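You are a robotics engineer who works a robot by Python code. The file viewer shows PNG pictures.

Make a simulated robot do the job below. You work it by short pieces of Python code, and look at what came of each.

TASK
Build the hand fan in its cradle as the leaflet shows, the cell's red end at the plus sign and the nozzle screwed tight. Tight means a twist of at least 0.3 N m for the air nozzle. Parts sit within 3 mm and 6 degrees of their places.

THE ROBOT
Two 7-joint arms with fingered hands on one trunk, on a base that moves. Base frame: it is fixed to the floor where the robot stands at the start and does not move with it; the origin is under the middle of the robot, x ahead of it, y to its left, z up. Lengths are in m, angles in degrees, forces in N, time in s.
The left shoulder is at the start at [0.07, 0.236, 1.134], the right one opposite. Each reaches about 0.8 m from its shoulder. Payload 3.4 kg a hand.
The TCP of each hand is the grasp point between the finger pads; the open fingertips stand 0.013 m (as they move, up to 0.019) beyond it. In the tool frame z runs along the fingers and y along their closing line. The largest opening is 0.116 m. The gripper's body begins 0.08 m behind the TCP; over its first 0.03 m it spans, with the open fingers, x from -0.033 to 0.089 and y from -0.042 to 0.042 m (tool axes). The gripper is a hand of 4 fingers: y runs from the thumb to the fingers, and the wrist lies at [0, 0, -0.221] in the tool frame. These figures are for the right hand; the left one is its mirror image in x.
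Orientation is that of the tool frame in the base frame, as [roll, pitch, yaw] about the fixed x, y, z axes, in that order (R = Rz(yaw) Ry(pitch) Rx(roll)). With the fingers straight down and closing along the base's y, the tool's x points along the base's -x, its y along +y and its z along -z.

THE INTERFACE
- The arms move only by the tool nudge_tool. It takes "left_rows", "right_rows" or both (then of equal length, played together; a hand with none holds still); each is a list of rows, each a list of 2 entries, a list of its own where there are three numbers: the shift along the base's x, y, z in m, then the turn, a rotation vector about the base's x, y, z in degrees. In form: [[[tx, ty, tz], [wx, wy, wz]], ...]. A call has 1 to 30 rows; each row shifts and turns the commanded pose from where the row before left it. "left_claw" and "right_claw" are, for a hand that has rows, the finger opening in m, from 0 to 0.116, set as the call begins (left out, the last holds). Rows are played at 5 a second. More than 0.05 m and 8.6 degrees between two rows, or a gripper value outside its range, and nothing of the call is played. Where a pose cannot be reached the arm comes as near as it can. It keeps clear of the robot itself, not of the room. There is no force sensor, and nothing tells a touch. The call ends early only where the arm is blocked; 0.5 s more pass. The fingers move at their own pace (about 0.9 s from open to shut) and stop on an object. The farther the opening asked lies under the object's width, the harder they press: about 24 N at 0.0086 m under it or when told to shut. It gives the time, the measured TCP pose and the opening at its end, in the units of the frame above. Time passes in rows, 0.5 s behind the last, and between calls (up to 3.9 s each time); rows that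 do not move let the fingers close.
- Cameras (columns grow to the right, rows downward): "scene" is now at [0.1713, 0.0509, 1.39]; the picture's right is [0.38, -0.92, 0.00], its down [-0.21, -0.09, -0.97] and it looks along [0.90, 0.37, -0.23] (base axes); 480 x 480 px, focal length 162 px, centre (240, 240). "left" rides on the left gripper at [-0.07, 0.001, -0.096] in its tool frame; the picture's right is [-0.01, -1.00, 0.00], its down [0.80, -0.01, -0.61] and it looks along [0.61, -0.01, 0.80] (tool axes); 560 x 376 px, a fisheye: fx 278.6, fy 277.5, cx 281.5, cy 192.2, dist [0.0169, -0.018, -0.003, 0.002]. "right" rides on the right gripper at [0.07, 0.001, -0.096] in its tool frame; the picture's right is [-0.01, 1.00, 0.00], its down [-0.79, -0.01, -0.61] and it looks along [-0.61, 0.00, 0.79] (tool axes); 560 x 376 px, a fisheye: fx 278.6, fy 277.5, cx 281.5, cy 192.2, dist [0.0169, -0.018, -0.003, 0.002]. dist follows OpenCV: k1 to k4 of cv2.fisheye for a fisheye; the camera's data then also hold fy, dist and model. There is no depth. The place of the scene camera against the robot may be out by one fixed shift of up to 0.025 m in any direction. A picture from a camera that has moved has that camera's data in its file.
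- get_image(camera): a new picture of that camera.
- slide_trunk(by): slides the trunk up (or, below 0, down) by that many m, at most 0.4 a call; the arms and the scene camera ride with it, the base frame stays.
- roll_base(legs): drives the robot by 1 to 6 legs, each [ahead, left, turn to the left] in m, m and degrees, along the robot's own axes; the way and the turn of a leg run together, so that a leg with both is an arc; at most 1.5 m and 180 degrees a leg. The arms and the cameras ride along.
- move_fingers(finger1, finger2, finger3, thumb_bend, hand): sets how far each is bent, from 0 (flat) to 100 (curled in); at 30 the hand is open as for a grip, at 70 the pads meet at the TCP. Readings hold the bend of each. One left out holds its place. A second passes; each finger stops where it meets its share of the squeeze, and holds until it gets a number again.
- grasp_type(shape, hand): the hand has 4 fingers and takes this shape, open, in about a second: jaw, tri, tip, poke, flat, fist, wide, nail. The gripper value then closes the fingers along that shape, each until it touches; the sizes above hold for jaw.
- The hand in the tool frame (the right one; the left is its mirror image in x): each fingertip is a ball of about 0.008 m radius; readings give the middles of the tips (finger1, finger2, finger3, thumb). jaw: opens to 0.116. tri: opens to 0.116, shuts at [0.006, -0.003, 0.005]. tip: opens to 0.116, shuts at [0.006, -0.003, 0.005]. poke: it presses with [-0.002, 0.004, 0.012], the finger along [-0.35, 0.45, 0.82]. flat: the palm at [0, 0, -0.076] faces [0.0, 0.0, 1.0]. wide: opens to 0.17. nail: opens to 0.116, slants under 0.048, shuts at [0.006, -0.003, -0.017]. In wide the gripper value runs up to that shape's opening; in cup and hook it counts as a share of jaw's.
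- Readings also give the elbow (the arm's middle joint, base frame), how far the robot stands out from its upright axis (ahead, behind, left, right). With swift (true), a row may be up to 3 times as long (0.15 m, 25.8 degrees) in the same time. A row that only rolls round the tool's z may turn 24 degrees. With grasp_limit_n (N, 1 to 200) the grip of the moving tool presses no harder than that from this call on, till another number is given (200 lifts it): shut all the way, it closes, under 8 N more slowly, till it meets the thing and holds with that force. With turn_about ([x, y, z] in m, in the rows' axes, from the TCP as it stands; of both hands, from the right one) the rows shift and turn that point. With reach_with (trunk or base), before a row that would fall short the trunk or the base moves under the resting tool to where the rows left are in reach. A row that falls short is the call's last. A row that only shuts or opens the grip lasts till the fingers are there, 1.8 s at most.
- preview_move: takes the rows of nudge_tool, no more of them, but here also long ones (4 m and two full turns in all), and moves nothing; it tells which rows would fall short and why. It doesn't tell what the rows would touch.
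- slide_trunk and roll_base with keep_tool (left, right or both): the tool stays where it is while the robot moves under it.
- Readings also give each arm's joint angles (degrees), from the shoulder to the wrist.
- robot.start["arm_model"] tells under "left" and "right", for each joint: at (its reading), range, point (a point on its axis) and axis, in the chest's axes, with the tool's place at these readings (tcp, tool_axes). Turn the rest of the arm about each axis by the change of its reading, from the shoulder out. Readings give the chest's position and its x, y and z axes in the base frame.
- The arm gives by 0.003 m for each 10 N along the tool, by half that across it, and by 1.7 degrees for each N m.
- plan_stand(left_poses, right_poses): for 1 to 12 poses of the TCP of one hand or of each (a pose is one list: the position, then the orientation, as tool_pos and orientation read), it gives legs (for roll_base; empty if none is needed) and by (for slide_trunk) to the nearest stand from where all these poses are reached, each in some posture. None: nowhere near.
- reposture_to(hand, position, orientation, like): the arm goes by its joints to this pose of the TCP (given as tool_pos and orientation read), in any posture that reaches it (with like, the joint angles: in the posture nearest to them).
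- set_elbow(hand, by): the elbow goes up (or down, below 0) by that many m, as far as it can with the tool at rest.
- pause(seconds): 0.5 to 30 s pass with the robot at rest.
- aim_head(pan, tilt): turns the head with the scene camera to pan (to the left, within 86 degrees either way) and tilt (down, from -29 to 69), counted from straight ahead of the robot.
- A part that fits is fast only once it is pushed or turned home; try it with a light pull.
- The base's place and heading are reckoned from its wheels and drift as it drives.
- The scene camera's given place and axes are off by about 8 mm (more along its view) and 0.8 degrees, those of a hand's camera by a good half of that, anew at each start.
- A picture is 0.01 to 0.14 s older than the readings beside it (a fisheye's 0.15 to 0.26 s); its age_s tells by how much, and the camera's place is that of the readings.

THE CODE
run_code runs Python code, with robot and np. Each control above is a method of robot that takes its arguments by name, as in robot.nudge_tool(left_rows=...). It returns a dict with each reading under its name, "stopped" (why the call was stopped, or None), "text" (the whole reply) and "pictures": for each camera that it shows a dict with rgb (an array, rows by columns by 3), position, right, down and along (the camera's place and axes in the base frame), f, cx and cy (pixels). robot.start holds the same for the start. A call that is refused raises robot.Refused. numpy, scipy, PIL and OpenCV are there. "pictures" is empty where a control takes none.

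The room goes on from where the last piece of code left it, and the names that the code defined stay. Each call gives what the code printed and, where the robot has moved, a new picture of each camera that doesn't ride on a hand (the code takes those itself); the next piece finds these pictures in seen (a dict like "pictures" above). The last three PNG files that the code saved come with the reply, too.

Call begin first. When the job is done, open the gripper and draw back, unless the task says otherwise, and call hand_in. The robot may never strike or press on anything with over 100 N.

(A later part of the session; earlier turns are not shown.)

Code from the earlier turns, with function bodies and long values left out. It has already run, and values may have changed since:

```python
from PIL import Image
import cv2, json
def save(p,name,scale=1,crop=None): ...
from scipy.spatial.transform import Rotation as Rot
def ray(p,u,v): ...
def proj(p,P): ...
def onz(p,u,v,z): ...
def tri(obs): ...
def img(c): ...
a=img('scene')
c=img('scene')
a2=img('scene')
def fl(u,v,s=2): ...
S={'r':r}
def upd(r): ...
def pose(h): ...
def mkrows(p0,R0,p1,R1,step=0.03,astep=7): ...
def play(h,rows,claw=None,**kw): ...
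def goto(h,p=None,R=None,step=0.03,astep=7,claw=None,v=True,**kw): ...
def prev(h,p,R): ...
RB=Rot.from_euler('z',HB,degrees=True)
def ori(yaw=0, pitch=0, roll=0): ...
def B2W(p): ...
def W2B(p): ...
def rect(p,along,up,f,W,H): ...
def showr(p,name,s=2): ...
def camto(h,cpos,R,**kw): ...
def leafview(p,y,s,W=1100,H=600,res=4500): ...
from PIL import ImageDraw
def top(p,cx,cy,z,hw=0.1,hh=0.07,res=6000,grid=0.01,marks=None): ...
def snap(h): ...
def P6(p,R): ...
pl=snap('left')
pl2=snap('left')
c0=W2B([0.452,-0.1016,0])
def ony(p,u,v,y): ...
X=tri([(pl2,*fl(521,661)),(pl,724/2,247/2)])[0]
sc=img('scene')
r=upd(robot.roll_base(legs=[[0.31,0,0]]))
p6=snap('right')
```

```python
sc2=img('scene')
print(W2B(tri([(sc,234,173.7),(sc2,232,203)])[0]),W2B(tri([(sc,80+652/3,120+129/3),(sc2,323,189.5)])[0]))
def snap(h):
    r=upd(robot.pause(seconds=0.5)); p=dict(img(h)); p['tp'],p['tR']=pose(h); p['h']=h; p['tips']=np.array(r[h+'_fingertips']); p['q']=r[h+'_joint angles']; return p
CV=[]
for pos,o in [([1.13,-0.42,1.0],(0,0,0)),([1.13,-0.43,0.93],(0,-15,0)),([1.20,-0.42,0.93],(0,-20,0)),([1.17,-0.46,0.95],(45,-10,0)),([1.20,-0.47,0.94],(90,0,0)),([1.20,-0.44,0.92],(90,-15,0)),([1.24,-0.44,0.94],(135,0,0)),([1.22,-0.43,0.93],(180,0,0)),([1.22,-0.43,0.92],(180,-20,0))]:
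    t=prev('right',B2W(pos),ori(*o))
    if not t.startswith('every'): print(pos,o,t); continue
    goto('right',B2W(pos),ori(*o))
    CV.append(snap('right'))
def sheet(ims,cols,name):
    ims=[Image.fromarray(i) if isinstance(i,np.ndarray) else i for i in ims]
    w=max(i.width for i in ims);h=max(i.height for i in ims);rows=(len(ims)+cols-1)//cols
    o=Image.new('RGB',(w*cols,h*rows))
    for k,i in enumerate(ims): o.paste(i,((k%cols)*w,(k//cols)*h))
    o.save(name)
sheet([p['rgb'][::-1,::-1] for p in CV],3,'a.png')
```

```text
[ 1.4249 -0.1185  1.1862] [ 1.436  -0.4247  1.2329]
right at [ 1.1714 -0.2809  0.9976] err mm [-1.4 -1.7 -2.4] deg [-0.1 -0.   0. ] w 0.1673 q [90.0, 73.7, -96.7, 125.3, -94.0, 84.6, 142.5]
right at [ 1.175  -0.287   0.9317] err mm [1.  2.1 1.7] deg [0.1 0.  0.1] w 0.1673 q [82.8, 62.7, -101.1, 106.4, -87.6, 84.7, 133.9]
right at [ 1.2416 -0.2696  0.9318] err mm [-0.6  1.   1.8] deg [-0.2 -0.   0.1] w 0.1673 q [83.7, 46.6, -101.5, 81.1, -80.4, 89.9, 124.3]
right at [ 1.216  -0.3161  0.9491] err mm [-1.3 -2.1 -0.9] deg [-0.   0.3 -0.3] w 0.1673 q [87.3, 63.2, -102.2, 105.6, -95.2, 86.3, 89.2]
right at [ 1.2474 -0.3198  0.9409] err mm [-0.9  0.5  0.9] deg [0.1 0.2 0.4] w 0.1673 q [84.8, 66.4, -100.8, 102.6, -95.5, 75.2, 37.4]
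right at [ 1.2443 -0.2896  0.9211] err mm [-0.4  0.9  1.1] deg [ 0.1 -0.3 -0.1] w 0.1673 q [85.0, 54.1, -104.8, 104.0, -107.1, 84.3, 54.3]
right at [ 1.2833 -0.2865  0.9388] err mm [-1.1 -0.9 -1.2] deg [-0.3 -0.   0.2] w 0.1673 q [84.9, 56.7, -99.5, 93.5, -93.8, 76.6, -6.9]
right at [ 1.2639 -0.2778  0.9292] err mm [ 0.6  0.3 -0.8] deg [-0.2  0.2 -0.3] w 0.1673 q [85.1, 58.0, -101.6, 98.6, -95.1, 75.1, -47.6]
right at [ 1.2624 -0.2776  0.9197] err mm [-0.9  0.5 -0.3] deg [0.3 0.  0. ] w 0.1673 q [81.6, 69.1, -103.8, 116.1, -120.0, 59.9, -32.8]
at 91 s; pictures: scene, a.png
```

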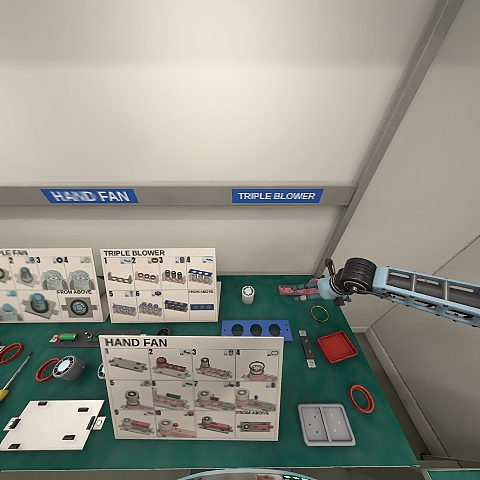

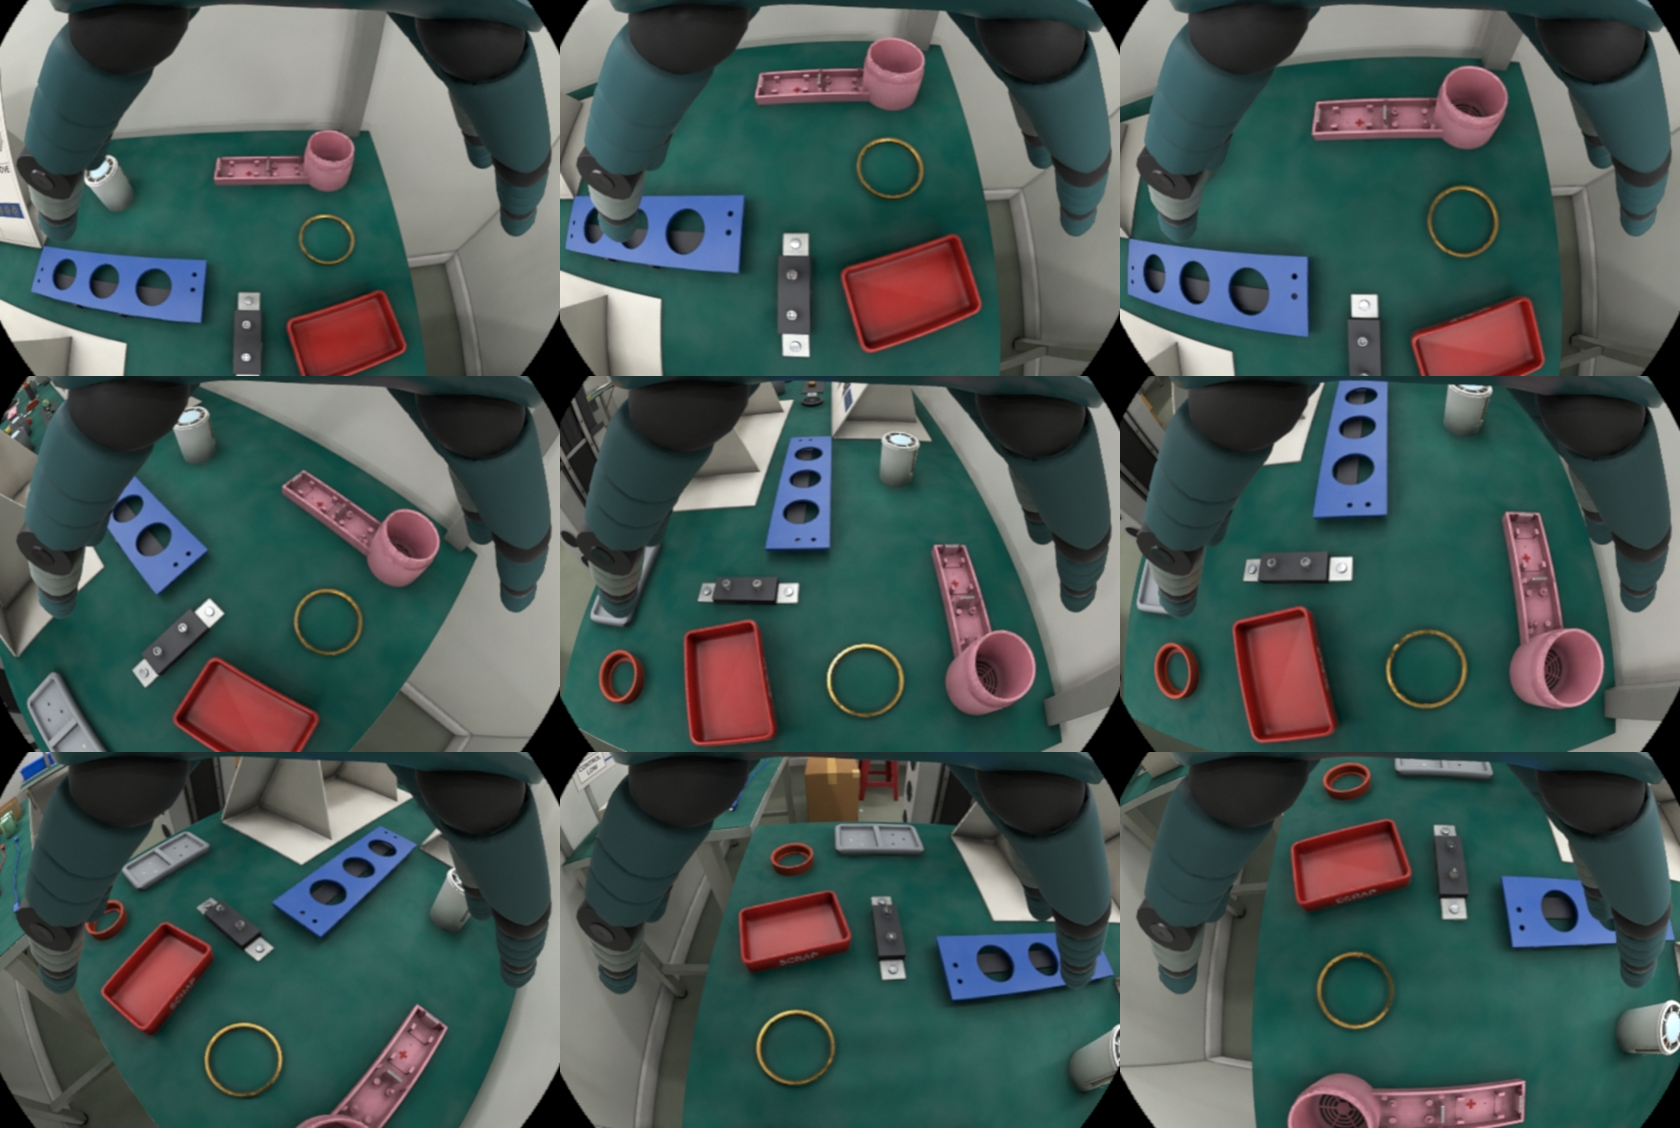

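```python
from scipy.optimize import least_squares
CAL={'right':np.zeros(6),'left':np.zeros(6)}
def cal(p,x=None):
    if x is None: x=CAL[p['h']]
    p0=p.get('raw',p)
    q=dict(p0); q['raw']=p0
    dR=p0['tR']*Rot.from_rotvec(x[3:6])*p0['tR'].inv()
    q['position']=p0['position']+p0['tR'].apply(x[:3])
    for k in ['right','down','along']: q[k]=dR.apply(p0[k])
    return q
RBm=RB.as_matrix()
def patch(p,c,hw,res=3000):
    n=int(2*hw*res); u,v=np.meshgrid(np.arange(n),np.arange(n))
    P=np.stack([c[0]-(v-(n-1)/2)/res,c[1]-(u-(n-1)/2)/res,np.full(u.shape,c[2])],-1)@RBm.T
    m=proj(p,P).astype(np.float32)
    return cv2.remap(np.asarray(p['rgb']),m[...,0]-0.5,m[...,1]-0.5,cv2.INTER_CUBIC)
def sh(k,u,v,cols=3): return (559.5-(u-560*(k%cols)),375.5-(v-376*(k//cols)))
F0={}
for nm,(o1,o2,o3) in {'h1':((1,730,213),(4,814,540),(7,958,965)),'h2':((1,728,232),(4,797,540),(7,961,981)),'ring':((1,889,168),(4,865,680),(7,795,1047)),'plus':((1,796,89),(4,955,583),(8,1471,1104)),'cl':((1,795,243),(4,789,591),(7,893,970))}.items():
    if nm in('h1','h2'):
        o3=(7,961,981) if nm=='h1' else (7,958,965)
    X,e=tri([(CV[k],*sh(k,u,v)) for k,u,v in (o1,o2,o3)]); F0[nm]=W2B(X); print(nm,W2B(X),e)
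sheet([top(p,1.22,-0.42,0.785,0.14,0.14,2000,0.02) for p in CV],3,'a.png')
```

```text
h1 [ 1.1665 -0.3077  0.7793] [[6.6, 2.9], [2.7, 1.3], [7.7, -3.6]]
h2 [ 1.1459 -0.3066  0.7785] [[7.4, 2.6], [1.9, 1.4], [8.2, -3.1]]
ring [ 1.2221 -0.4773  0.7626] [[6.6, 1.4], [3.4, -0.0], [7.9, -0.8]]
plus [ 1.341  -0.3658  0.7639] [[5.2, 1.6], [1.9, 0.2], [8.0, -1.3]]
cl [ 1.1395 -0.375   0.7646] [[7.7, 3.0], [3.1, -0.0], [6.9, -1.8]]
at 91 s; pictures: a.png
```

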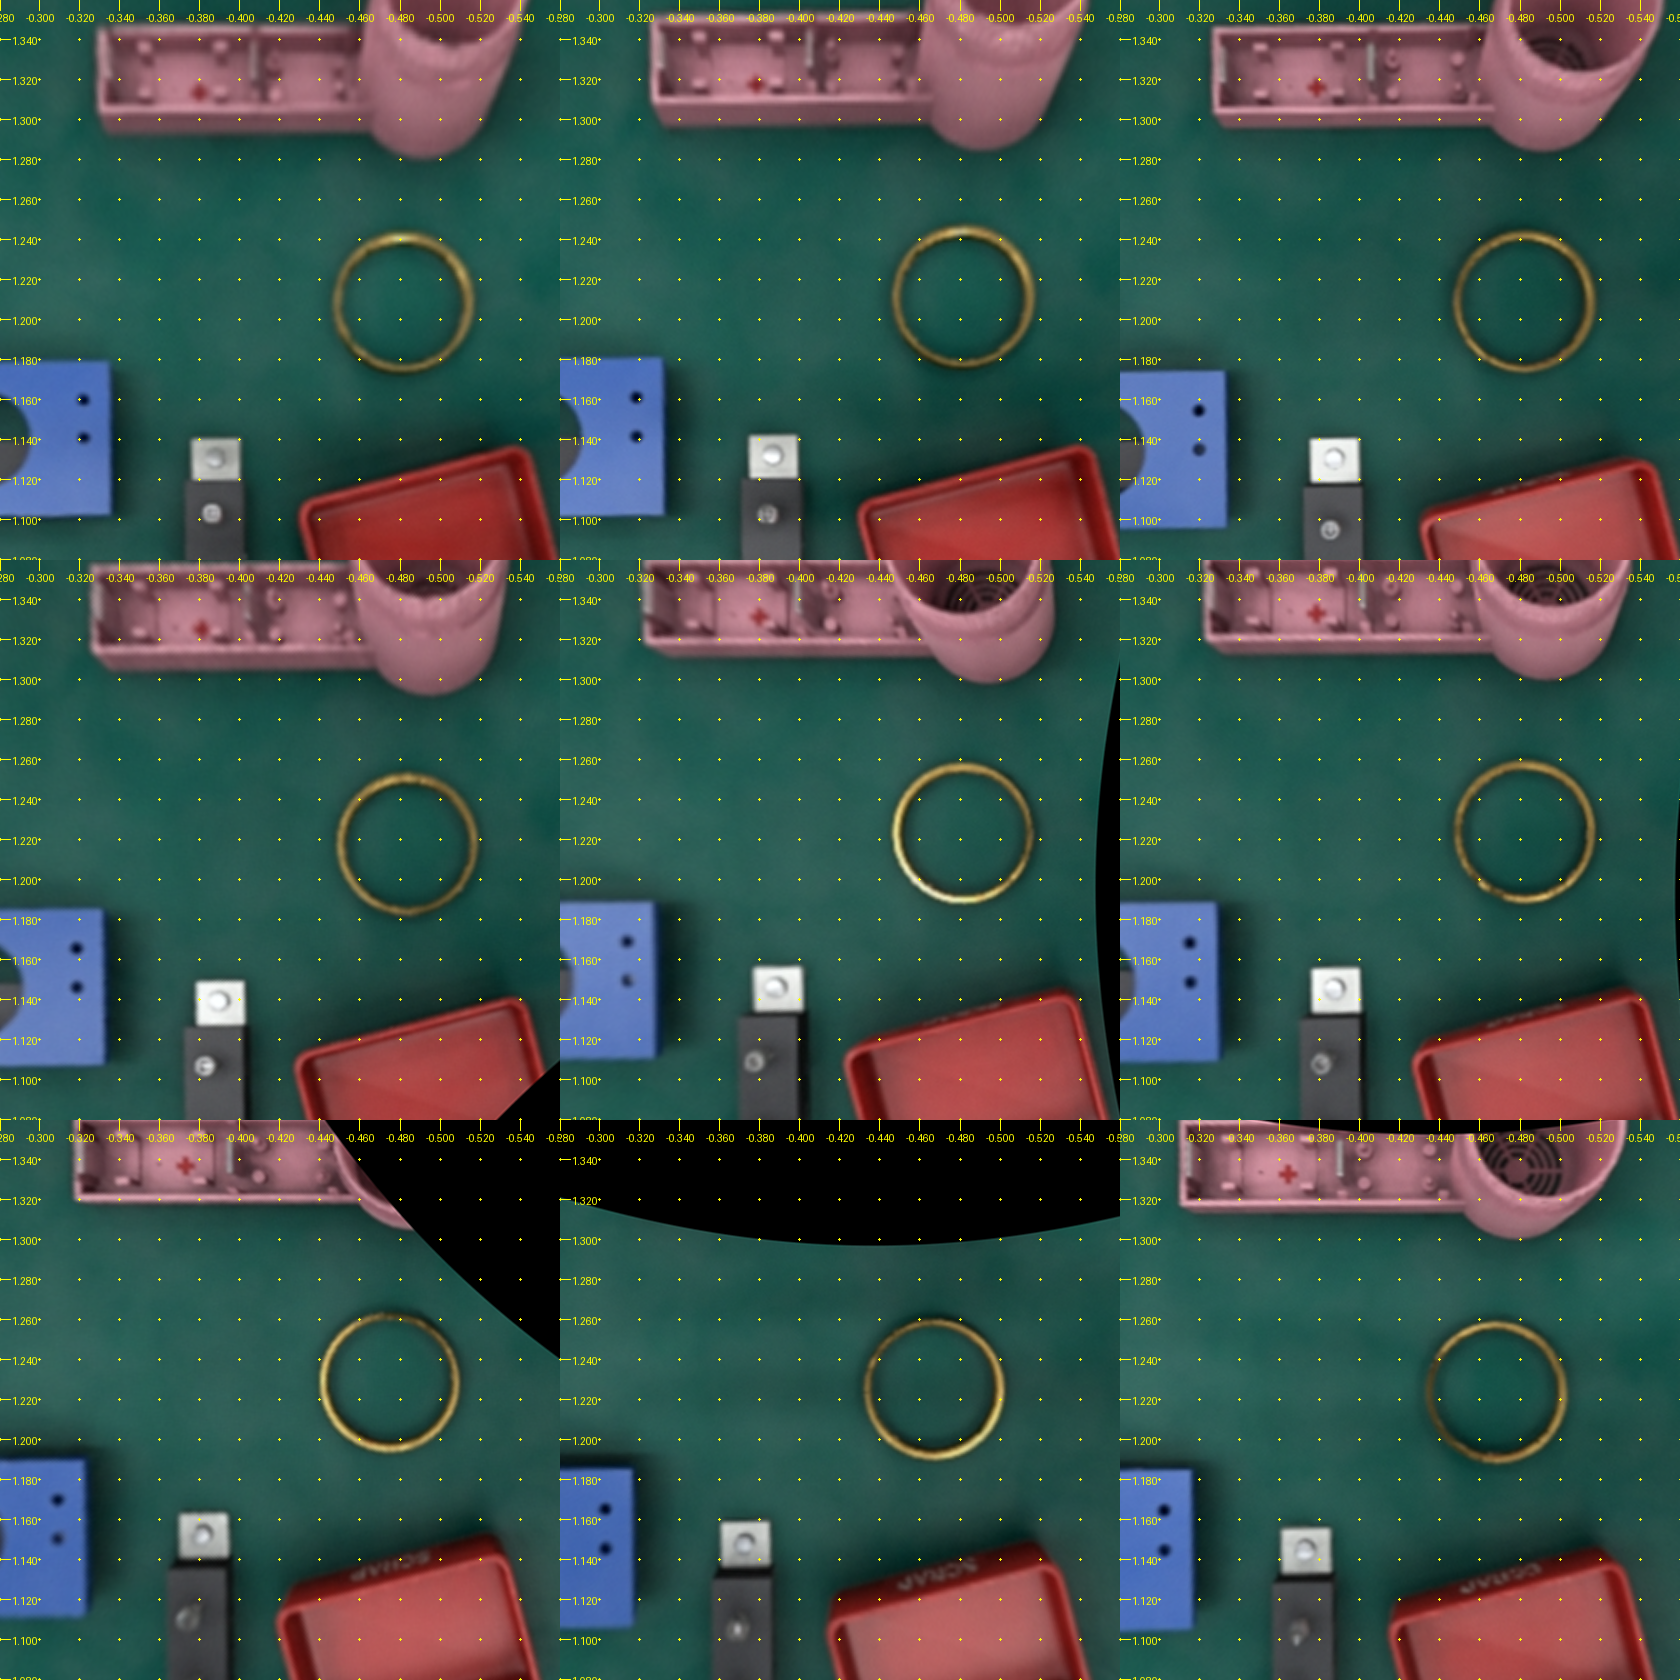

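```python
def match(p,c,tmpl,hw,sr,res=3000):
    big=patch(p,c,hw+sr,res)
    m=cv2.matchTemplate(big.astype(np.float32),tmpl.astype(np.float32),cv2.TM_CCOEFF_NORMED)
    j,i=np.unravel_index(np.argmax(m),m.shape); sc=m[j,i]
    if not(0<j<m.shape[0]-1 and 0<i<m.shape[1]-1): return None,0
    di=0.5*(m[j,i-1]-m[j,i+1])/(m[j,i-1]-2*m[j,i]+m[j,i+1]); dj=0.5*(m[j-1,i]-m[j+1,i])/(m[j-1,i]-2*m[j,i]+m[j+1,i])
    oi=i+di-(m.shape[1]-1)/2; oj=j+dj-(m.shape[0]-1)/2
    return np.array([c[0]-oj/res,c[1]-oi/res,c[2]]),sc
def bundle(views,F,h,ref,iters=3,sr0=0.02,thr=0.75,fixcal=False):
    names=list(F); pts={n:np.array(F[n][0],float) for n in names}
    refpix={n:proj(cal(views[ref]),B2W(pts[n])) for n in names}
    for it in range(iters):
        obs=[]
        for n in names:
            pr=cal(views[ref]); c=W2B(onz(pr,*refpix[n],pts[n][2])); hw=F[n][1]
            T=patch(pr,c,hw)
            for k,p in enumerate(views):
                q=cal(p); uv=proj(q,B2W(c))
                if not(20<uv[0]<540 and 8<uv[1]<368): continue
                X,sc=match(q,pts[n],T,hw,sr0 if it==0 else 0.005)
                if X is None or sc<thr: continue
                obs.append((k,names.index(n),proj(q,B2W(X))))
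        def res(z):
            x=CAL[h] if fixcal else z[:6]
            qs=[cal(p,x) for p in views];P=z[6:].reshape(-1,3)@RBm.T
            return np.concatenate([np.concatenate([proj(qs[k],P[j])-uv for k,j,uv in obs]),z[:3]/0.005*0.3,z[3:6]/0.01*0.3])
        z0=np.concatenate([CAL[h]]+[pts[n] for n in names])
        s=least_squares(res,z0,loss='soft_l1',f_scale=0.7,x_scale=0.001)
        if not fixcal: CAL[h]=s.x[:6]
        for j,n in enumerate(names): pts[n]=s.x[6+3*j:9+3*j]
        e=s.fun[:-6].reshape(-1,2)
        print(it,len(obs),'rms',np.sqrt((e**2).mean()).round(2),'cal mm',(CAL[h][:3]*1000).round(1),'deg',np.degrees(CAL[h][3:]).round(2))
    for k in range(len(views)):
        ee=np.array([e[i] for i,o in enumerate(obs) if o[0]==k])
        if len(ee): print(' view',k,len(ee),ee.mean(0).round(2),ee.std(0).round(2))
    J=s.jac; C=np.linalg.pinv(J.T@J)*(e**2).mean(); print('sd',(np.sqrt(np.diag(C))[:3]*1000).round(2),np.degrees(np.sqrt(np.diag(C))[3:6]).round(2))
    return pts,obs
def at(k,x,y,z,z0=0.785):
    p=CV[k]; return W2B(onz(p,*proj(p,B2W([x,y,z0])),z))
F={'h':(at(1,1.151,-0.3185,0.80),0.016),'ring':(at(1,1.2115,-0.4815,0.782),0.04),'plus':(at(1,1.318,-0.378,0.783),0.007),'cl':(at(1,1.132,-0.3865,0.783),0.014),
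   'c1':(at(1,1.181,-0.332,0.80),0.012),'c2':(at(1,1.102,-0.332,0.80),0.012),'t1':(at(1,1.105,-0.433,0.80),0.012),'t2':(at(1,1.133,-0.54,0.80),0.012),'cl2':(W2B(onz(CV[1],*sh(1,795,346),0.783)),0.014)}
pts,obs=bundle(CV,F,'right',1,iters=4,sr0=0.022,thr=0.7)
print(pts)
sheet([top(cal(p),1.25,-0.42,0.782,0.14,0.14,2000,0.02) for p in CV],3,'a.png')
```

```text
0 71 rms 0.86 cal mm [-11.3   5.    4.3] deg [-0.56  0.13  0.23]
1 71 rms 0.49 cal mm [-11.    4.7   4.2] deg [-0.64  0.07  0.24]
2 71 rms 0.49 cal mm [-11.    4.7   4.2] deg [-0.65  0.07  0.24]
3 71 rms 0.49 cal mm [-11.    4.7   4.2] deg [-0.65  0.08  0.24]
 view 0 8 [-0.15  0.16] [0.1  0.12]
 view 1 9 [0.14 0.09] [0.29 0.16]
 view 2 8 [0.23 0.38] [0.33 0.33]
 view 3 9 [ 0.08 -0.88] [0.28 0.2 ]
 view 4 8 [-0.49 -0.38] [0.26 0.3 ]
 view 5 9 [-0.1   0.01] [0.26 0.29]
 view 6 6 [1.15 0.91] [0.2  0.21]
 view 7 5 [0.11 0.03] [0.04 0.11]
 view 8 9 [-0.38 -0.07] [0.2  0.19]
sd [0.71 0.69 0.69] [0.11 0.15 0.19]
{'h': array([ 1.1558, -0.3204,  0.7997]), 'ring': array([ 1.2161, -0.4731,  0.7865]), 'plus': array([ 1.323 , -0.3728,  0.7837]), 'cl': array([ 1.1405, -0.3803,  0.7841]), 'c1': array([ 1.1834, -0.333 ,  0.7994]), 'c2': array([ 1.1108, -0.3324,  0.7995]), 't1': array([ 1.113 , -0.4252,  0.8021]), 't2': array([ 1.1371, -0.5215,  0.8037]), 'cl2': array([ 1.0471, -0.3816,  0.7876])}
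at 91 s; pictures: a.png
```

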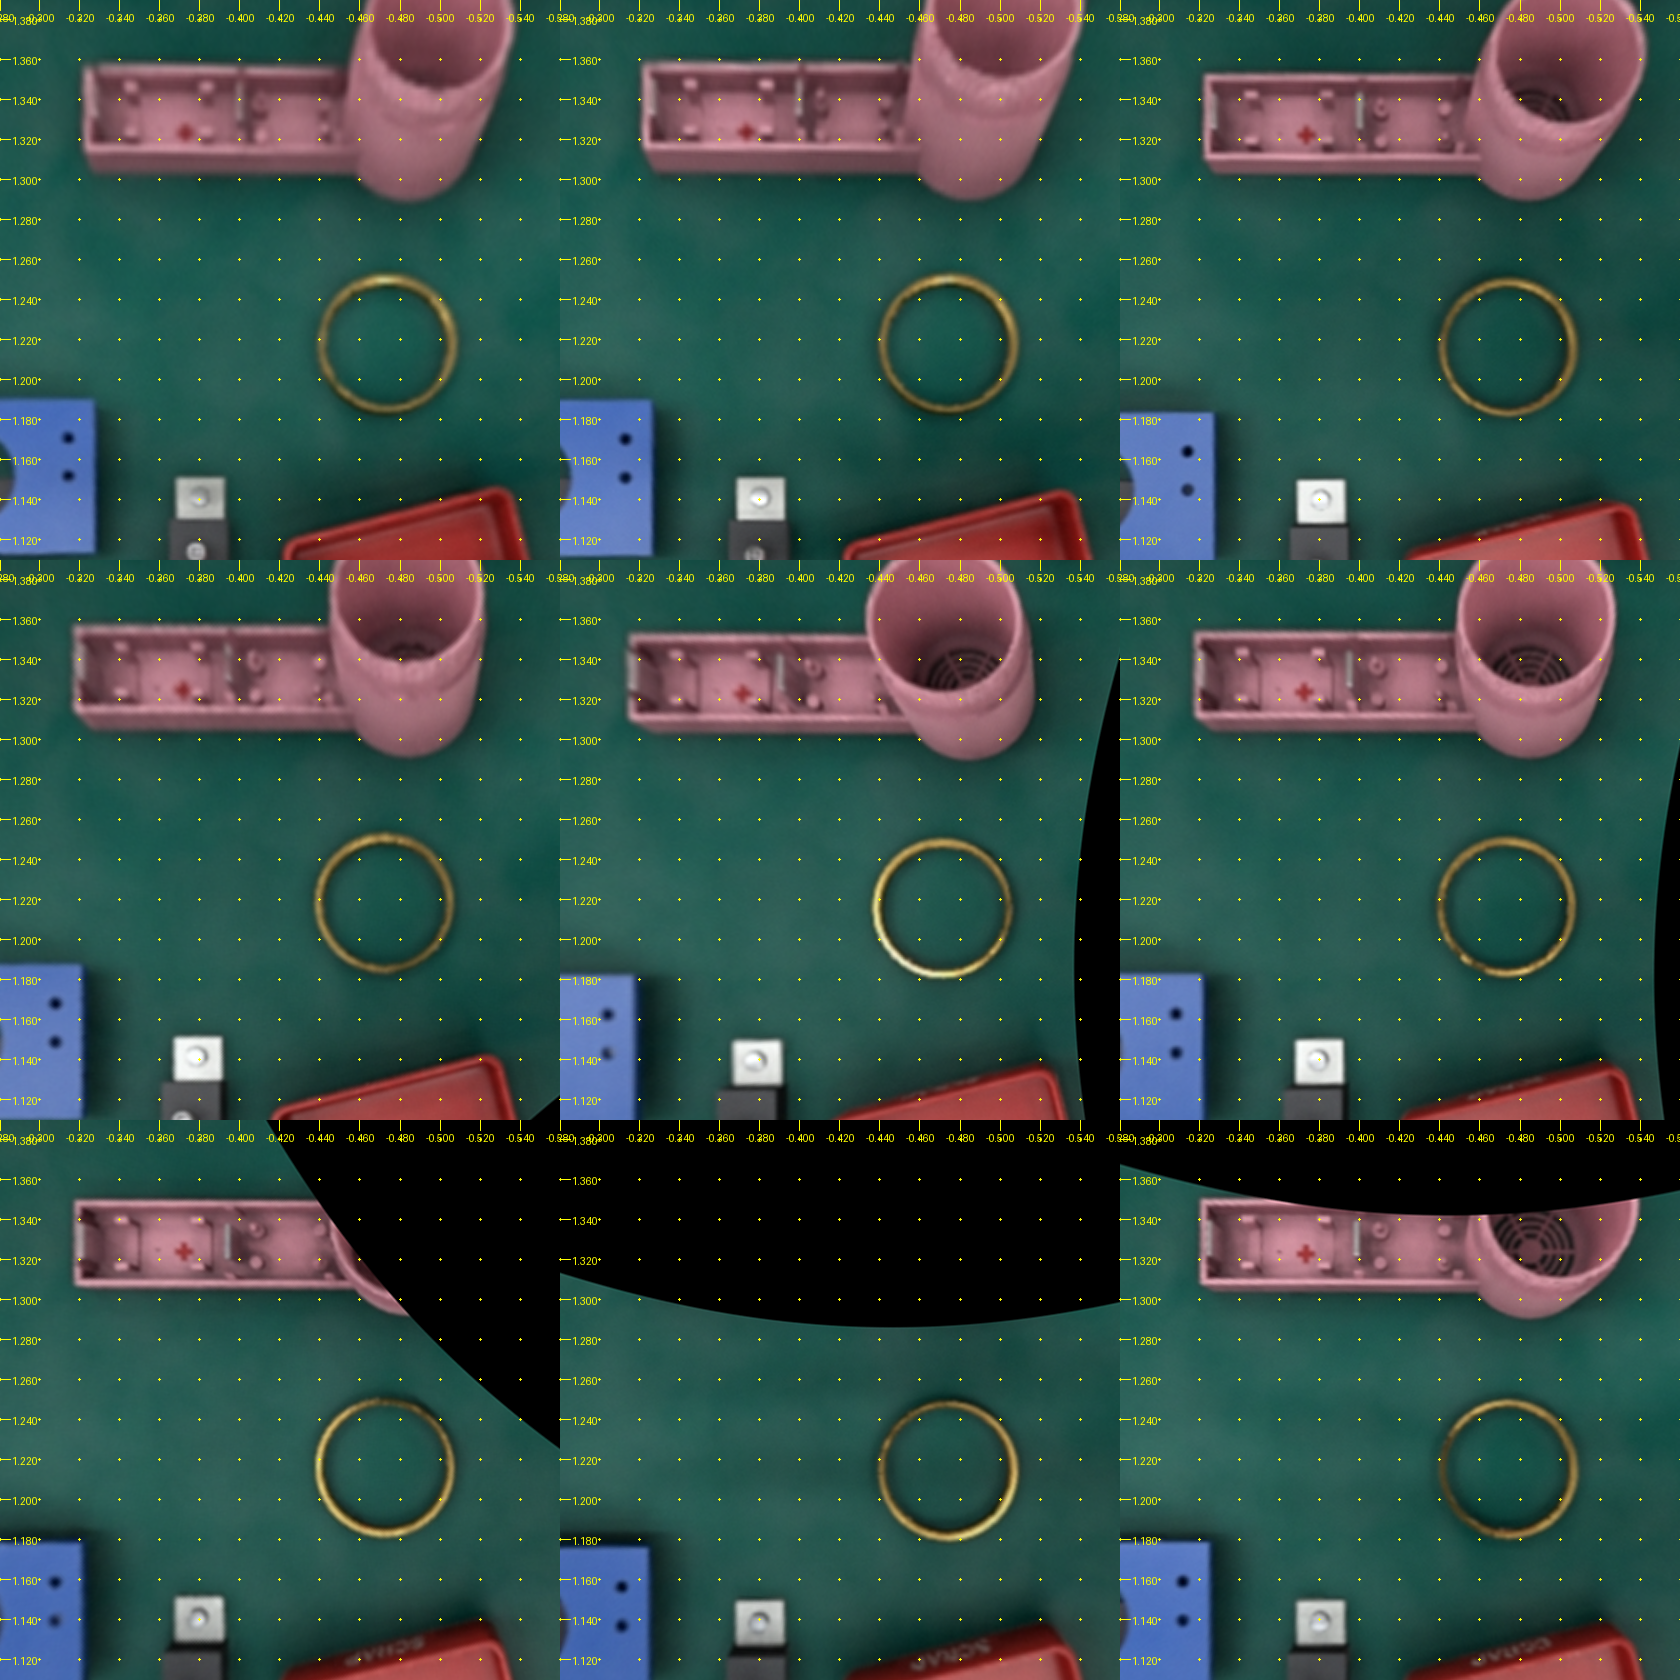

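```python
for p in CV[:4]: print(p['tR'].inv().apply(p['position']-p['tp']),p['tR'].inv().apply(p['along']),p['tR'].inv().apply(p['right']))
def circ3(c,r,n=None,k=60):
    n=np.array([0,0,1.]) if n is None else np.asarray(n)/np.linalg.norm(n)
    a=np.cross(n,[1,0.1,0.05]);a/=np.linalg.norm(a);b=np.cross(n,a);t=np.linspace(0,2*np.pi,k)
    return c+r*(np.cos(t)[:,None]*a+np.sin(t)[:,None]*b)
def overlay(p,curves,s=3,crop=None,col='cyan'):
    im=Image.fromarray(np.asarray(p['rgb'])[::-1,::-1]).resize((560*s,376*s),Image.BICUBIC); d=ImageDraw.Draw(im)
    for c in curves:
        cc=col
        if isinstance(c,tuple): c,cc=c
        uv=proj(p,c); uv=np.stack([(560-uv[:,0])*s,(376-uv[:,1])*s],-1)
        d.line([tuple(x) for x in uv],fill=cc)
    if crop: im=im.crop([x*s for x in crop])
    return im
def tipc(p,r=0.008):
    T=p['tp']+p['tR'].apply(p['tips']); return [circ3(t,r,t-p['position']) for t in T]
goto('right',B2W([1.20,-0.44,0.94]),ori(90,0))
upd(robot.grasp_type(shape='jaw',hand='right'))
TV=[]
for w in [0.116,0.07,0.04,0.012]:
    play('right',[[[0,0,0],[0,0,0]]],claw=w); TV.append(snap('right')); print(TV[-1]['tips'])
sheet([overlay(cal(p),tipc(cal(p)),2,(80,100,480,330)) for p in TV],2,'a.png')
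sheet([overlay(p,tipc(p),2,(80,100,480,330)) for p in TV],2,'b.png')
```

```text
[ 0.0703  0.0021 -0.0975] [-0.606  -0.0051  0.7955] [-0.0091  0.9999 -0.0005]
[ 0.0704  0.0022 -0.0965] [-0.6052 -0.0058  0.7961] [-0.0117  1.     -0.0017]
[ 0.0705  0.0012 -0.0947] [-0.6069 -0.0048  0.7949] [-0.0107  0.9999 -0.0021]
[ 0.069   0.0016 -0.0978] [-0.6079 -0.0059  0.794 ] [-0.0085  1.      0.001 ]
right at [ 1.2447 -0.2922  0.9398] err mm [ 0.  -1.7 -0.2] deg [ 0.  -0.1 -0.1] w 0.1673 q [82.9, 63.7, -97.1, 104.6, -96.7, 77.7, 42.5]
[[ 0.0193  0.0658  0.0052]
 [-0.0192  0.066   0.0048]
 [-0.0192 -0.066   0.0044]
 [ 0.0188 -0.0665  0.0044]]
[[ 0.0187  0.0432  0.0041]
 [-0.0182  0.0429  0.0041]
 [-0.0196 -0.0425  0.0041]
 [ 0.0192 -0.0434  0.0042]]
[[ 0.0192  0.0265  0.0055]
 [-0.0192  0.0271  0.0041]
 [-0.0195 -0.0287  0.0038]
 [ 0.0192 -0.0282  0.0048]]
[[ 0.0197  0.0134  0.004 ]
 [-0.0193  0.0125  0.0039]
 [-0.0192 -0.0149  0.0051]
 [ 0.019  -0.0141  0.0042]]
at 101 s; pictures: scene, a.png, b.png
```

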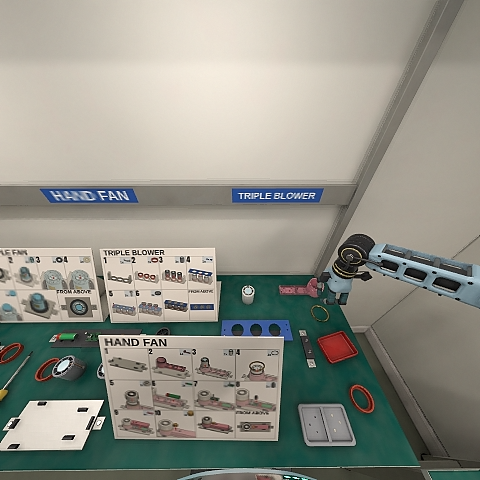

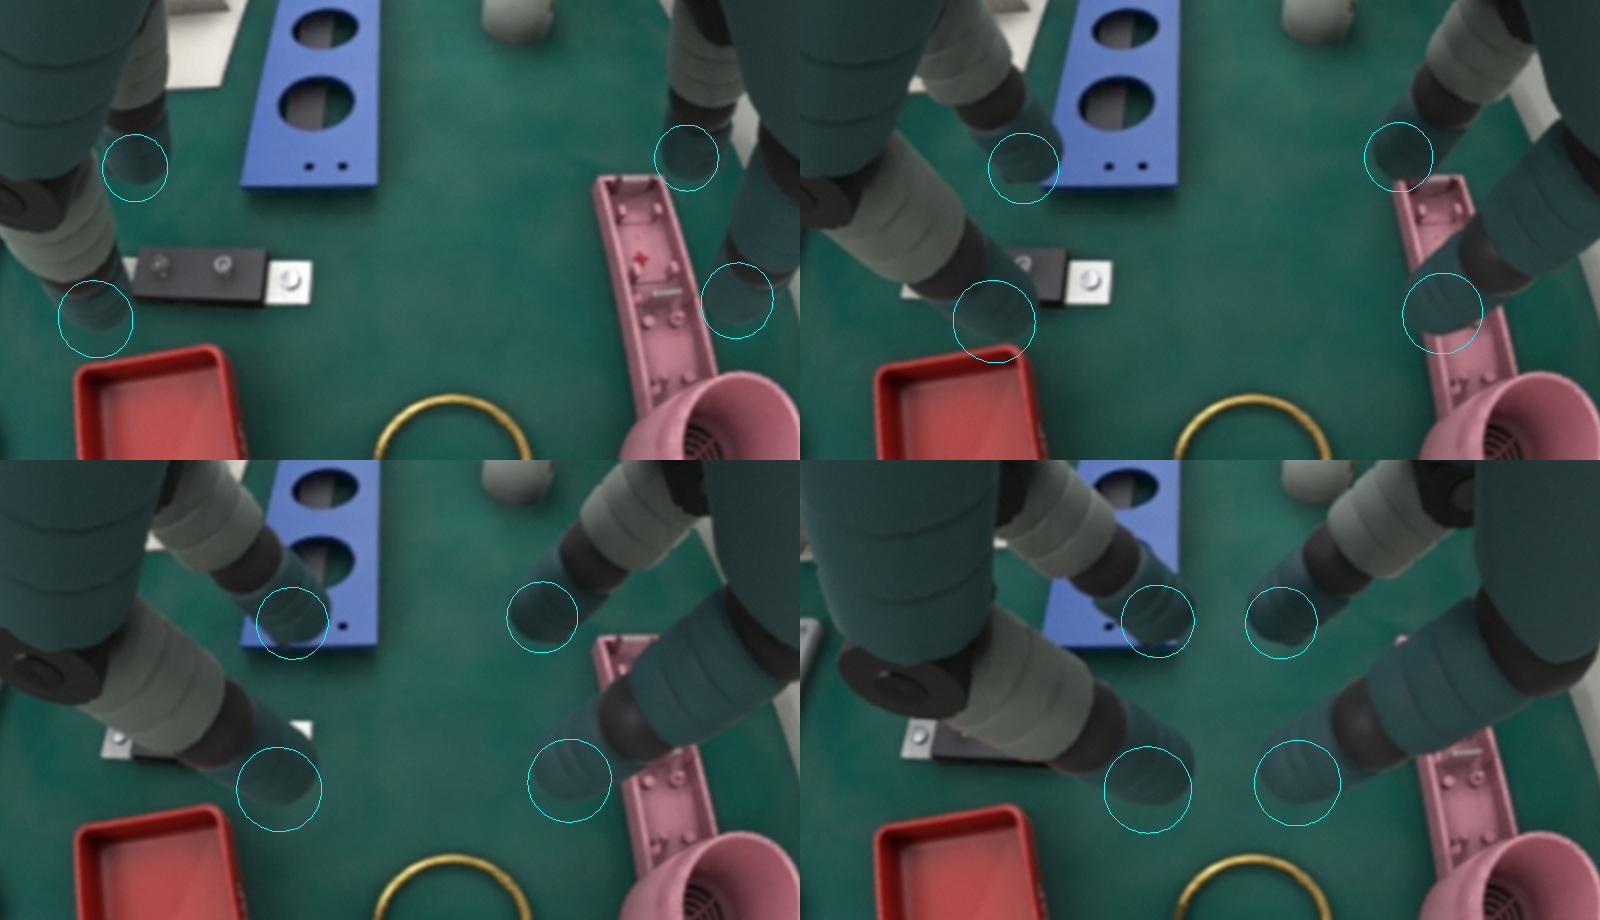

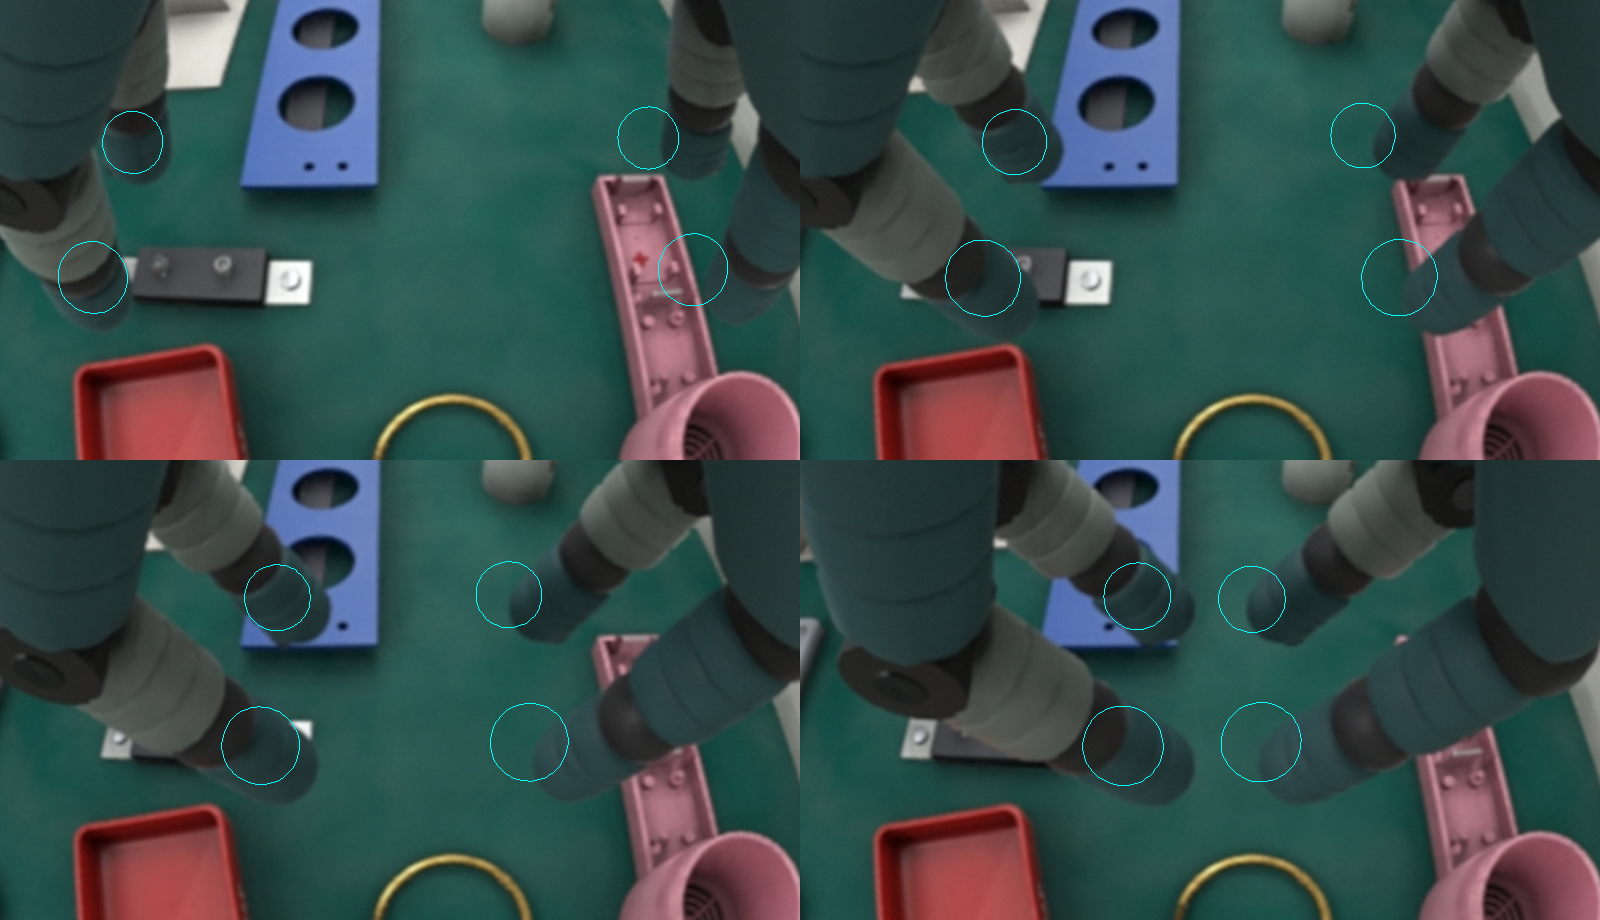

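```python
play('right',[[[0,0,0],[0,0,0]]],claw=0.116)
NV=[snap('right')];cum=[np.zeros(3)]
for d in [[1,0,0],[1,0,0],[-1,0,0],[0,1,0],[0,1,0],[0,-2,0],[0,0,-1],[0,0,-1],[5,5,0],[-6,-5,2],[0.3,0,0],[0.3,0,0]]:
    d=np.array(d)/1000.
    play('right',[[B2W(d).tolist(),[0,0,0]]]); NV.append(snap('right')); cum.append(cum[-1]+d)
ref=cal(NV[0])
FE=[(pts['h'],0.016),(pts['cl'],0.014),(pts['plus'],0.007),(pts['t1'],0.012),(pts['c2'],0.012)]
Ts=[patch(ref,c,hw) for c,hw in FE]
for p,cm in zip(NV,cum):
    q=dict(ref); q['rgb']=p['rgb']; q['position']=ref['position']+B2W(cm)
    vis=np.array([match(q,c,T,hw,0.004)[0]-c for (c,hw),T in zip(FE,Ts)])
    print('cmd',(cm*1000).round(1),'tool-cmd',((W2B(p['tp']-NV[0]['tp'])-cm)*1000).round(1),'cam-cmd',((W2B(p['position']-NV[0]['position'])-cm)*1000).round(1),'vis',(-vis.mean(0)[:2]*1000).round(2),'rot',(p['tR']*NV[0]['tR'].inv()).as_rotvec(degrees=True).round(1))
```

```text
cmd [0. 0. 0.] tool-cmd [0. 0. 0.] cam-cmd [0. 0. 0.] vis [-0.  0.] rot [0. 0. 0.]
cmd [1. 0. 0.] tool-cmd [-0.   1.3  0.4] cam-cmd [-0.5 -2.2  0.4] vis [-0.17  0.42] rot [0. 0. 0.]
cmd [2. 0. 0.] tool-cmd [0.5 1.6 0.9] cam-cmd [-1.6  0.6  1.4] vis [-0.52  0.93] rot [0. 0. 0.]
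cmd [1. 0. 0.] tool-cmd [1.4 1.7 0.4] cam-cmd [-0.7  0.8  0.9] vis [0.35 0.83] rot [0. 0. 0.]
cmd [1. 1. 0.] tool-cmd [ 1.3  0.4 -0.3] cam-cmd [-1.4 -0.1 -0.4] vis [ 0.27 -0.28] rot [0. 0. 0.]
cmd [1. 2. 0.] tool-cmd [ 0.2  1.8 -0.5] cam-cmd [-1.2 -0.1 -1.3] vis [ 0.11 -0.02] rot [0. 0. 0.]
cmd [1. 0. 0.] tool-cmd [-0.2  1.4 -0.1] cam-cmd [-1.8 -0.   1.4] vis [-0.09  0.4 ] rot [0. 0. 0.]
cmd [ 1.  0. -1.] tool-cmd [-0.4  1.6  0.4] cam-cmd [-2.   0.1  1.9] vis [-0.33  0.85] rot [0. 0. 0.]
cmd [ 1.  0. -2.] tool-cmd [ 0.3  1.8 -0.1] cam-cmd [-0.9  0.7  0.1] vis [-0.42  0.82] rot [0. 0. 0.]
cmd [ 6.  5. -2.] tool-cmd [-0.1  2.  -0.3] cam-cmd [-1.1 -1.   0.8] vis [0.29 0.2 ] rot [ 0.  -0.1  0. ]
cmd [0. 0. 0.] tool-cmd [ 0.1  2.5 -0.3] cam-cmd [-0.4 -0.3  0. ] vis [ 0.2  -0.01] rot [ 0.  -0.1  0. ]
cmd [0.3 0.  0. ] tool-cmd [-0.2  2.6 -0.3] cam-cmd [-0.7 -0.2  0. ] vis [-0.23 -0.01] rot [ 0.  -0.1  0. ]
cmd [0.6 0.  0. ] tool-cmd [0.3 2.4 1.1] cam-cmd [-1.1 -0.1 -0.4] vis [0.31 0.45] rot [ 0.  -0.1  0. ]
at 115 s; pictures: scene
```

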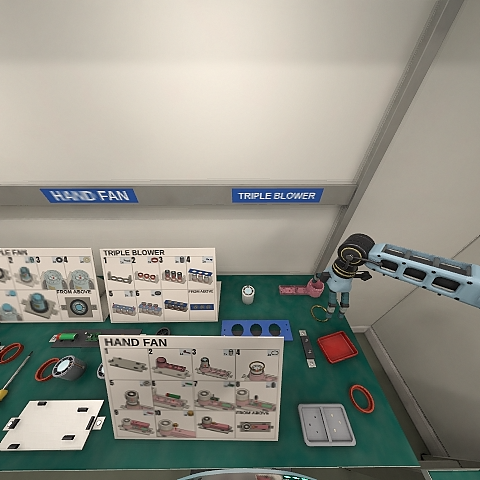

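```python
def rawpose(h):
    r=S['r']; return np.array(r[h+'_tool_pos'],float),Rot.from_euler('xyz',r[h+'_orientation'],degrees=True)
K={}
def kreset(h=None):
    for hh in ([h] if h else ['left','right']):
        p,R=rawpose(hh); K[hh]={'p':p,'R':R,'var':0.7**2}
kreset()
def pose(h): return K[h]['p'].copy(),K[h]['R']
def play(h,rows,claw=None,free=True,**kw):
    r=None
    for i in range(0,len(rows),30):
        rr=rows[i:i+30]; k={h+'_rows':rr}
        if claw is not None and i==0: k[h+'_claw']=claw
        r=upd(robot.nudge_tool(**k,**kw))
        if r.get('stopped'): kreset(h); break
        k=K[h]; dist=0;ang=0
        for t,w in rr:
            k['p']=k['p']+np.array(t); k['R']=Rot.from_rotvec(w,degrees=True)*k['R']; dist+=np.linalg.norm(t); ang+=np.linalg.norm(w)
        p,R=rawpose(h); k['dev']=p-k['p']; k['rdev']=(R*k['R'].inv()).as_rotvec(degrees=True)
        if free and dist+ang>0:
            k['var']+=0.08**2+min(0.5,dist*2.5+ang*0.004)**2
            if np.linalg.norm(k['dev'])>0.005 or np.linalg.norm(k['rdev'])>1.5:
                print('BIG DEV',k['dev'],k['rdev'])
            else:
                g=k['var']/(k['var']+0.72**2); k['p']=k['p']+g*k['dev']; k['var']*=1-g
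                k['R']=Rot.from_rotvec(0.5*k['rdev'],degrees=True)*k['R']
    return r
def goto(h,p=None,R=None,step=0.03,astep=7,claw=None,v=True,free=True,**kw):
    p0,R0=pose(h)
    if p is None:p=p0
    if R is None:R=R0
    r=play(h,mkrows(p0,R0,p,R,step,astep),claw,free,**kw)
    p1,R1=rawpose(h)
    if v: print(h,'B',W2B(p1),'err',np.round(W2B(p1-p)*1000,1),np.round(W2B((R1*R.inv()).as_rotvec(degrees=True)),1),'w',r[h+'_gripper_width'],'q',[int(x) for x in r[h+'_joint angles']])
    return r
def gb(h,p=None,o=None,**kw):
    return goto(h,None if p is None else B2W(p),None if o is None else (ori(*o) if isinstance(o,tuple) else o),**kw)
def mv(h,d,w=(0,0,0),**kw):
    p,R=pose(h); return goto(h,p+B2W(np.array(d)/1000.),Rot.from_rotvec(B2W(w),degrees=True)*R,**kw)
def base(legs):
    r=upd(robot.roll_base(legs=legs)); r=upd(robot.pause(seconds=1.0)); kreset(); print('base',W2B(list(r['robot x, y, heading'][:2])+[0]),r['robot x, y, heading'][2],'stands',r['stands out']); return r
def trunk(by):
    r=upd(robot.slide_trunk(by=by)); r=upd(robot.pause(seconds=0.5)); kreset(); print('chest',W2B(r['chest position'])); return r
allv=CV+TV+NV
MNT={'right':(np.mean([p['tR'].inv().apply(p['position']-p['tp']) for p in allv],0),Rot.from_matrix([p['tR'].inv().as_matrix()@np.array([p['right'],p['down'],p['along']]).T for p in allv]).mean())}
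pl0=robot.get_image(camera='left')['pictures']['left']; lp,lR=rawpose('left')
MNT['left']=(np.array([-0.0698,0.0012,-0.0962]),Rot.from_matrix(lR.inv().as_matrix()@np.array([pl0['right'],pl0['down'],pl0['along']]).T))
print(MNT['right'][0],MNT['right'][1].as_matrix().T,MNT['left'][1].as_matrix().T)
def fuse(p,kp=None):
    h=p['h']; m,Rm=MNT[h]
    pc=p['position']-p['tR'].apply(m)
    if kp is None: tp=(p['tp']/0.36+pc/0.64)/(1/0.36+1/0.64)
    else: tp=(p['tp']/0.45+pc/0.64+kp/0.3)/(1/0.45+1/0.64+1/0.3)
    q=dict(p); q['tp']=tp; q['position']=tp+p['tR'].apply(m); M=(p['tR']*Rm).as_matrix()
    q['right'],q['down'],q['along']=M[:,0],M[:,1],M[:,2]
    return q
def snap(h,free=True):
    r=upd(robot.pause(seconds=0.5)); p=dict(img(h)); p['tp'],p['tR']=rawpose(h); p['h']=h; p['tips']=np.array(r[h+'_fingertips']); p['q']=r[h+'_joint angles']
    ok=free and np.linalg.norm(K[h]['p']-p['tp'])<0.003
    return cal(fuse(p,K[h]['p'] if ok else None))
CV2=[cal(fuse(p)) for p in CV]
upd(robot.grasp_type(shape='wide',hand='right'))
for pos,o in [([1.22,-0.44,0.90],(90,-30,0)),([1.25,-0.42,0.88],(90,-10,0)),([1.24,-0.44,0.90],(45,-25,0)),([1.23,-0.42,0.88],(0,-30,0)),([1.25,-0.40,0.87],(0,-10,0)),([1.18,-0.42,0.87],(0,5,0)),([1.16,-0.44,0.87],(-25,0,0))]:
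    t=prev('right',B2W(pos),ori(*o))
    if not t.startswith('every'): print(pos,o,t); continue
    gb('right',pos,o)
    CV2.append(snap('right'))
sheet([p['rgb'][::-1,::-1] for p in CV2[9:]],3,'a.png')
F={n:(pts[n],F[n][1]) for n in F}
pts,obs=bundle(CV2,F,'right',1,iters=2,sr0=0.006,thr=0.75); print(pts)
```

```text
[ 0.0688  0.0007 -0.0968] [[-0.0098  1.      0.0009]
 [-0.7949 -0.0072 -0.6067]
 [-0.6067 -0.0067  0.7949]] [[-0.01   -0.9999  0.0014]
 [ 0.7925 -0.0087 -0.6099]
 [ 0.6098 -0.005   0.7925]]
right B [ 1.2203 -0.4409  0.8994] err [ 0.3 -0.9 -0.6] [ 0.1 -0.  -0.2] w 0.1657 q [80, 41, -106, 92, -115, 93, 58]
right B [ 1.2524 -0.4215  0.8795] err [ 2.4 -1.5 -0.5] [-0.2 -0.   0.1] w 0.1657 q [76, 44, -98, 85, -105, 78, 45]
right B [ 1.2386 -0.4394  0.8994] err [-1.4  0.6 -0.6] [-0.1  0.2 -0.1] w 0.1657 q [76, 33, -97, 66, -98, 96, 80]
right B [ 1.2306 -0.42    0.8793] err [ 0.6 -0.  -0.7] [-0.1 -0.1  0.2] w 0.1657 q [70, 26, -90, 43, -86, 99, 107]
right B [ 1.2493 -0.399   0.8707] err [-0.7  1.   0.7] [-0.1 -0.   0.3] w 0.1657 q [70, 39, -90, 71, -94, 81, 122]
right B [ 1.1787 -0.4199  0.8706] err [-1.3  0.1  0.6] [ 0.2 -0.2 -0.1] w 0.1657 q [66, 63, -92, 109, -112, 68, 140]
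right B [ 1.1592 -0.4409  0.8703] err [-0.8 -0.9  0.3] [-0.3 -0.1 -0. ] w 0.1657 q [67, 66, -92, 108, -107, 70, 161]
0 111 rms 0.52 cal mm [-8.7  4.1  6.3] deg [-0.49 -0.33 -0.51]
1 111 rms 0.52 cal mm [-8.7  4.1  6.4] deg [-0.5  -0.34 -0.52]
 view 0 8 [ 0.36 -0.13] [0.22 0.28]
 view 1 9 [-0.1   0.09] [0.24 0.32]
 view 2 8 [0.35 0.72] [0.26 0.29]
 view 3 9 [-0.55  0.25] [0.38 0.21]
 view 4 7 [-0.48 -0.09] [0.1  0.31]
 view 5 9 [-0.32 -0.16] [0.22 0.33]
 view 6 6 [0.12 0.24] [0.14 0.22]
 view 7 5 [0.15 0.54] [0.15 0.2 ]
 view 8 8 [0.09 0.1 ] [0.4  0.24]
 view 9 7 [-0.17 -1.18] [0.33 0.32]
 view 10 6 [ 0.48 -0.2 ] [0.29 0.19]
 view 11 6 [0.22 0.94] [0.18 0.23]
 view 12 7 [ 0.6  -0.49] [0.16 0.44]
 view 13 3 [-0.91 -0.27] [0.09 0.2 ]
 view 14 6 [ 0.4  -0.08] [0.43 0.18]
 view 15 7 [-0.6  -0.39] [0.23 0.23]
sd [0.31 0.37 0.47] [0.08 0.08 0.11]
{'h': array([ 1.1539, -0.3199,  0.7982]), 'ring': array([ 1.2157, -0.4719,  0.7854]), 'plus': array([ 1.321 , -0.371 ,  0.7847]), 'cl': array([ 1.1393, -0.3802,  0.7826]), 'c1': array([ 1.1816, -0.332 ,  0.7976]), 'c2': array([ 1.1087, -0.3323,  0.7977]), 't1': array([ 1.1122, -0.4252,  0.8001]), 't2': array([ 1.1376, -0.5219,  0.8007]), 'cl2': array([ 1.0447, -0.3827,  0.7851])}
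at 129 s; pictures: scene, a.png
```

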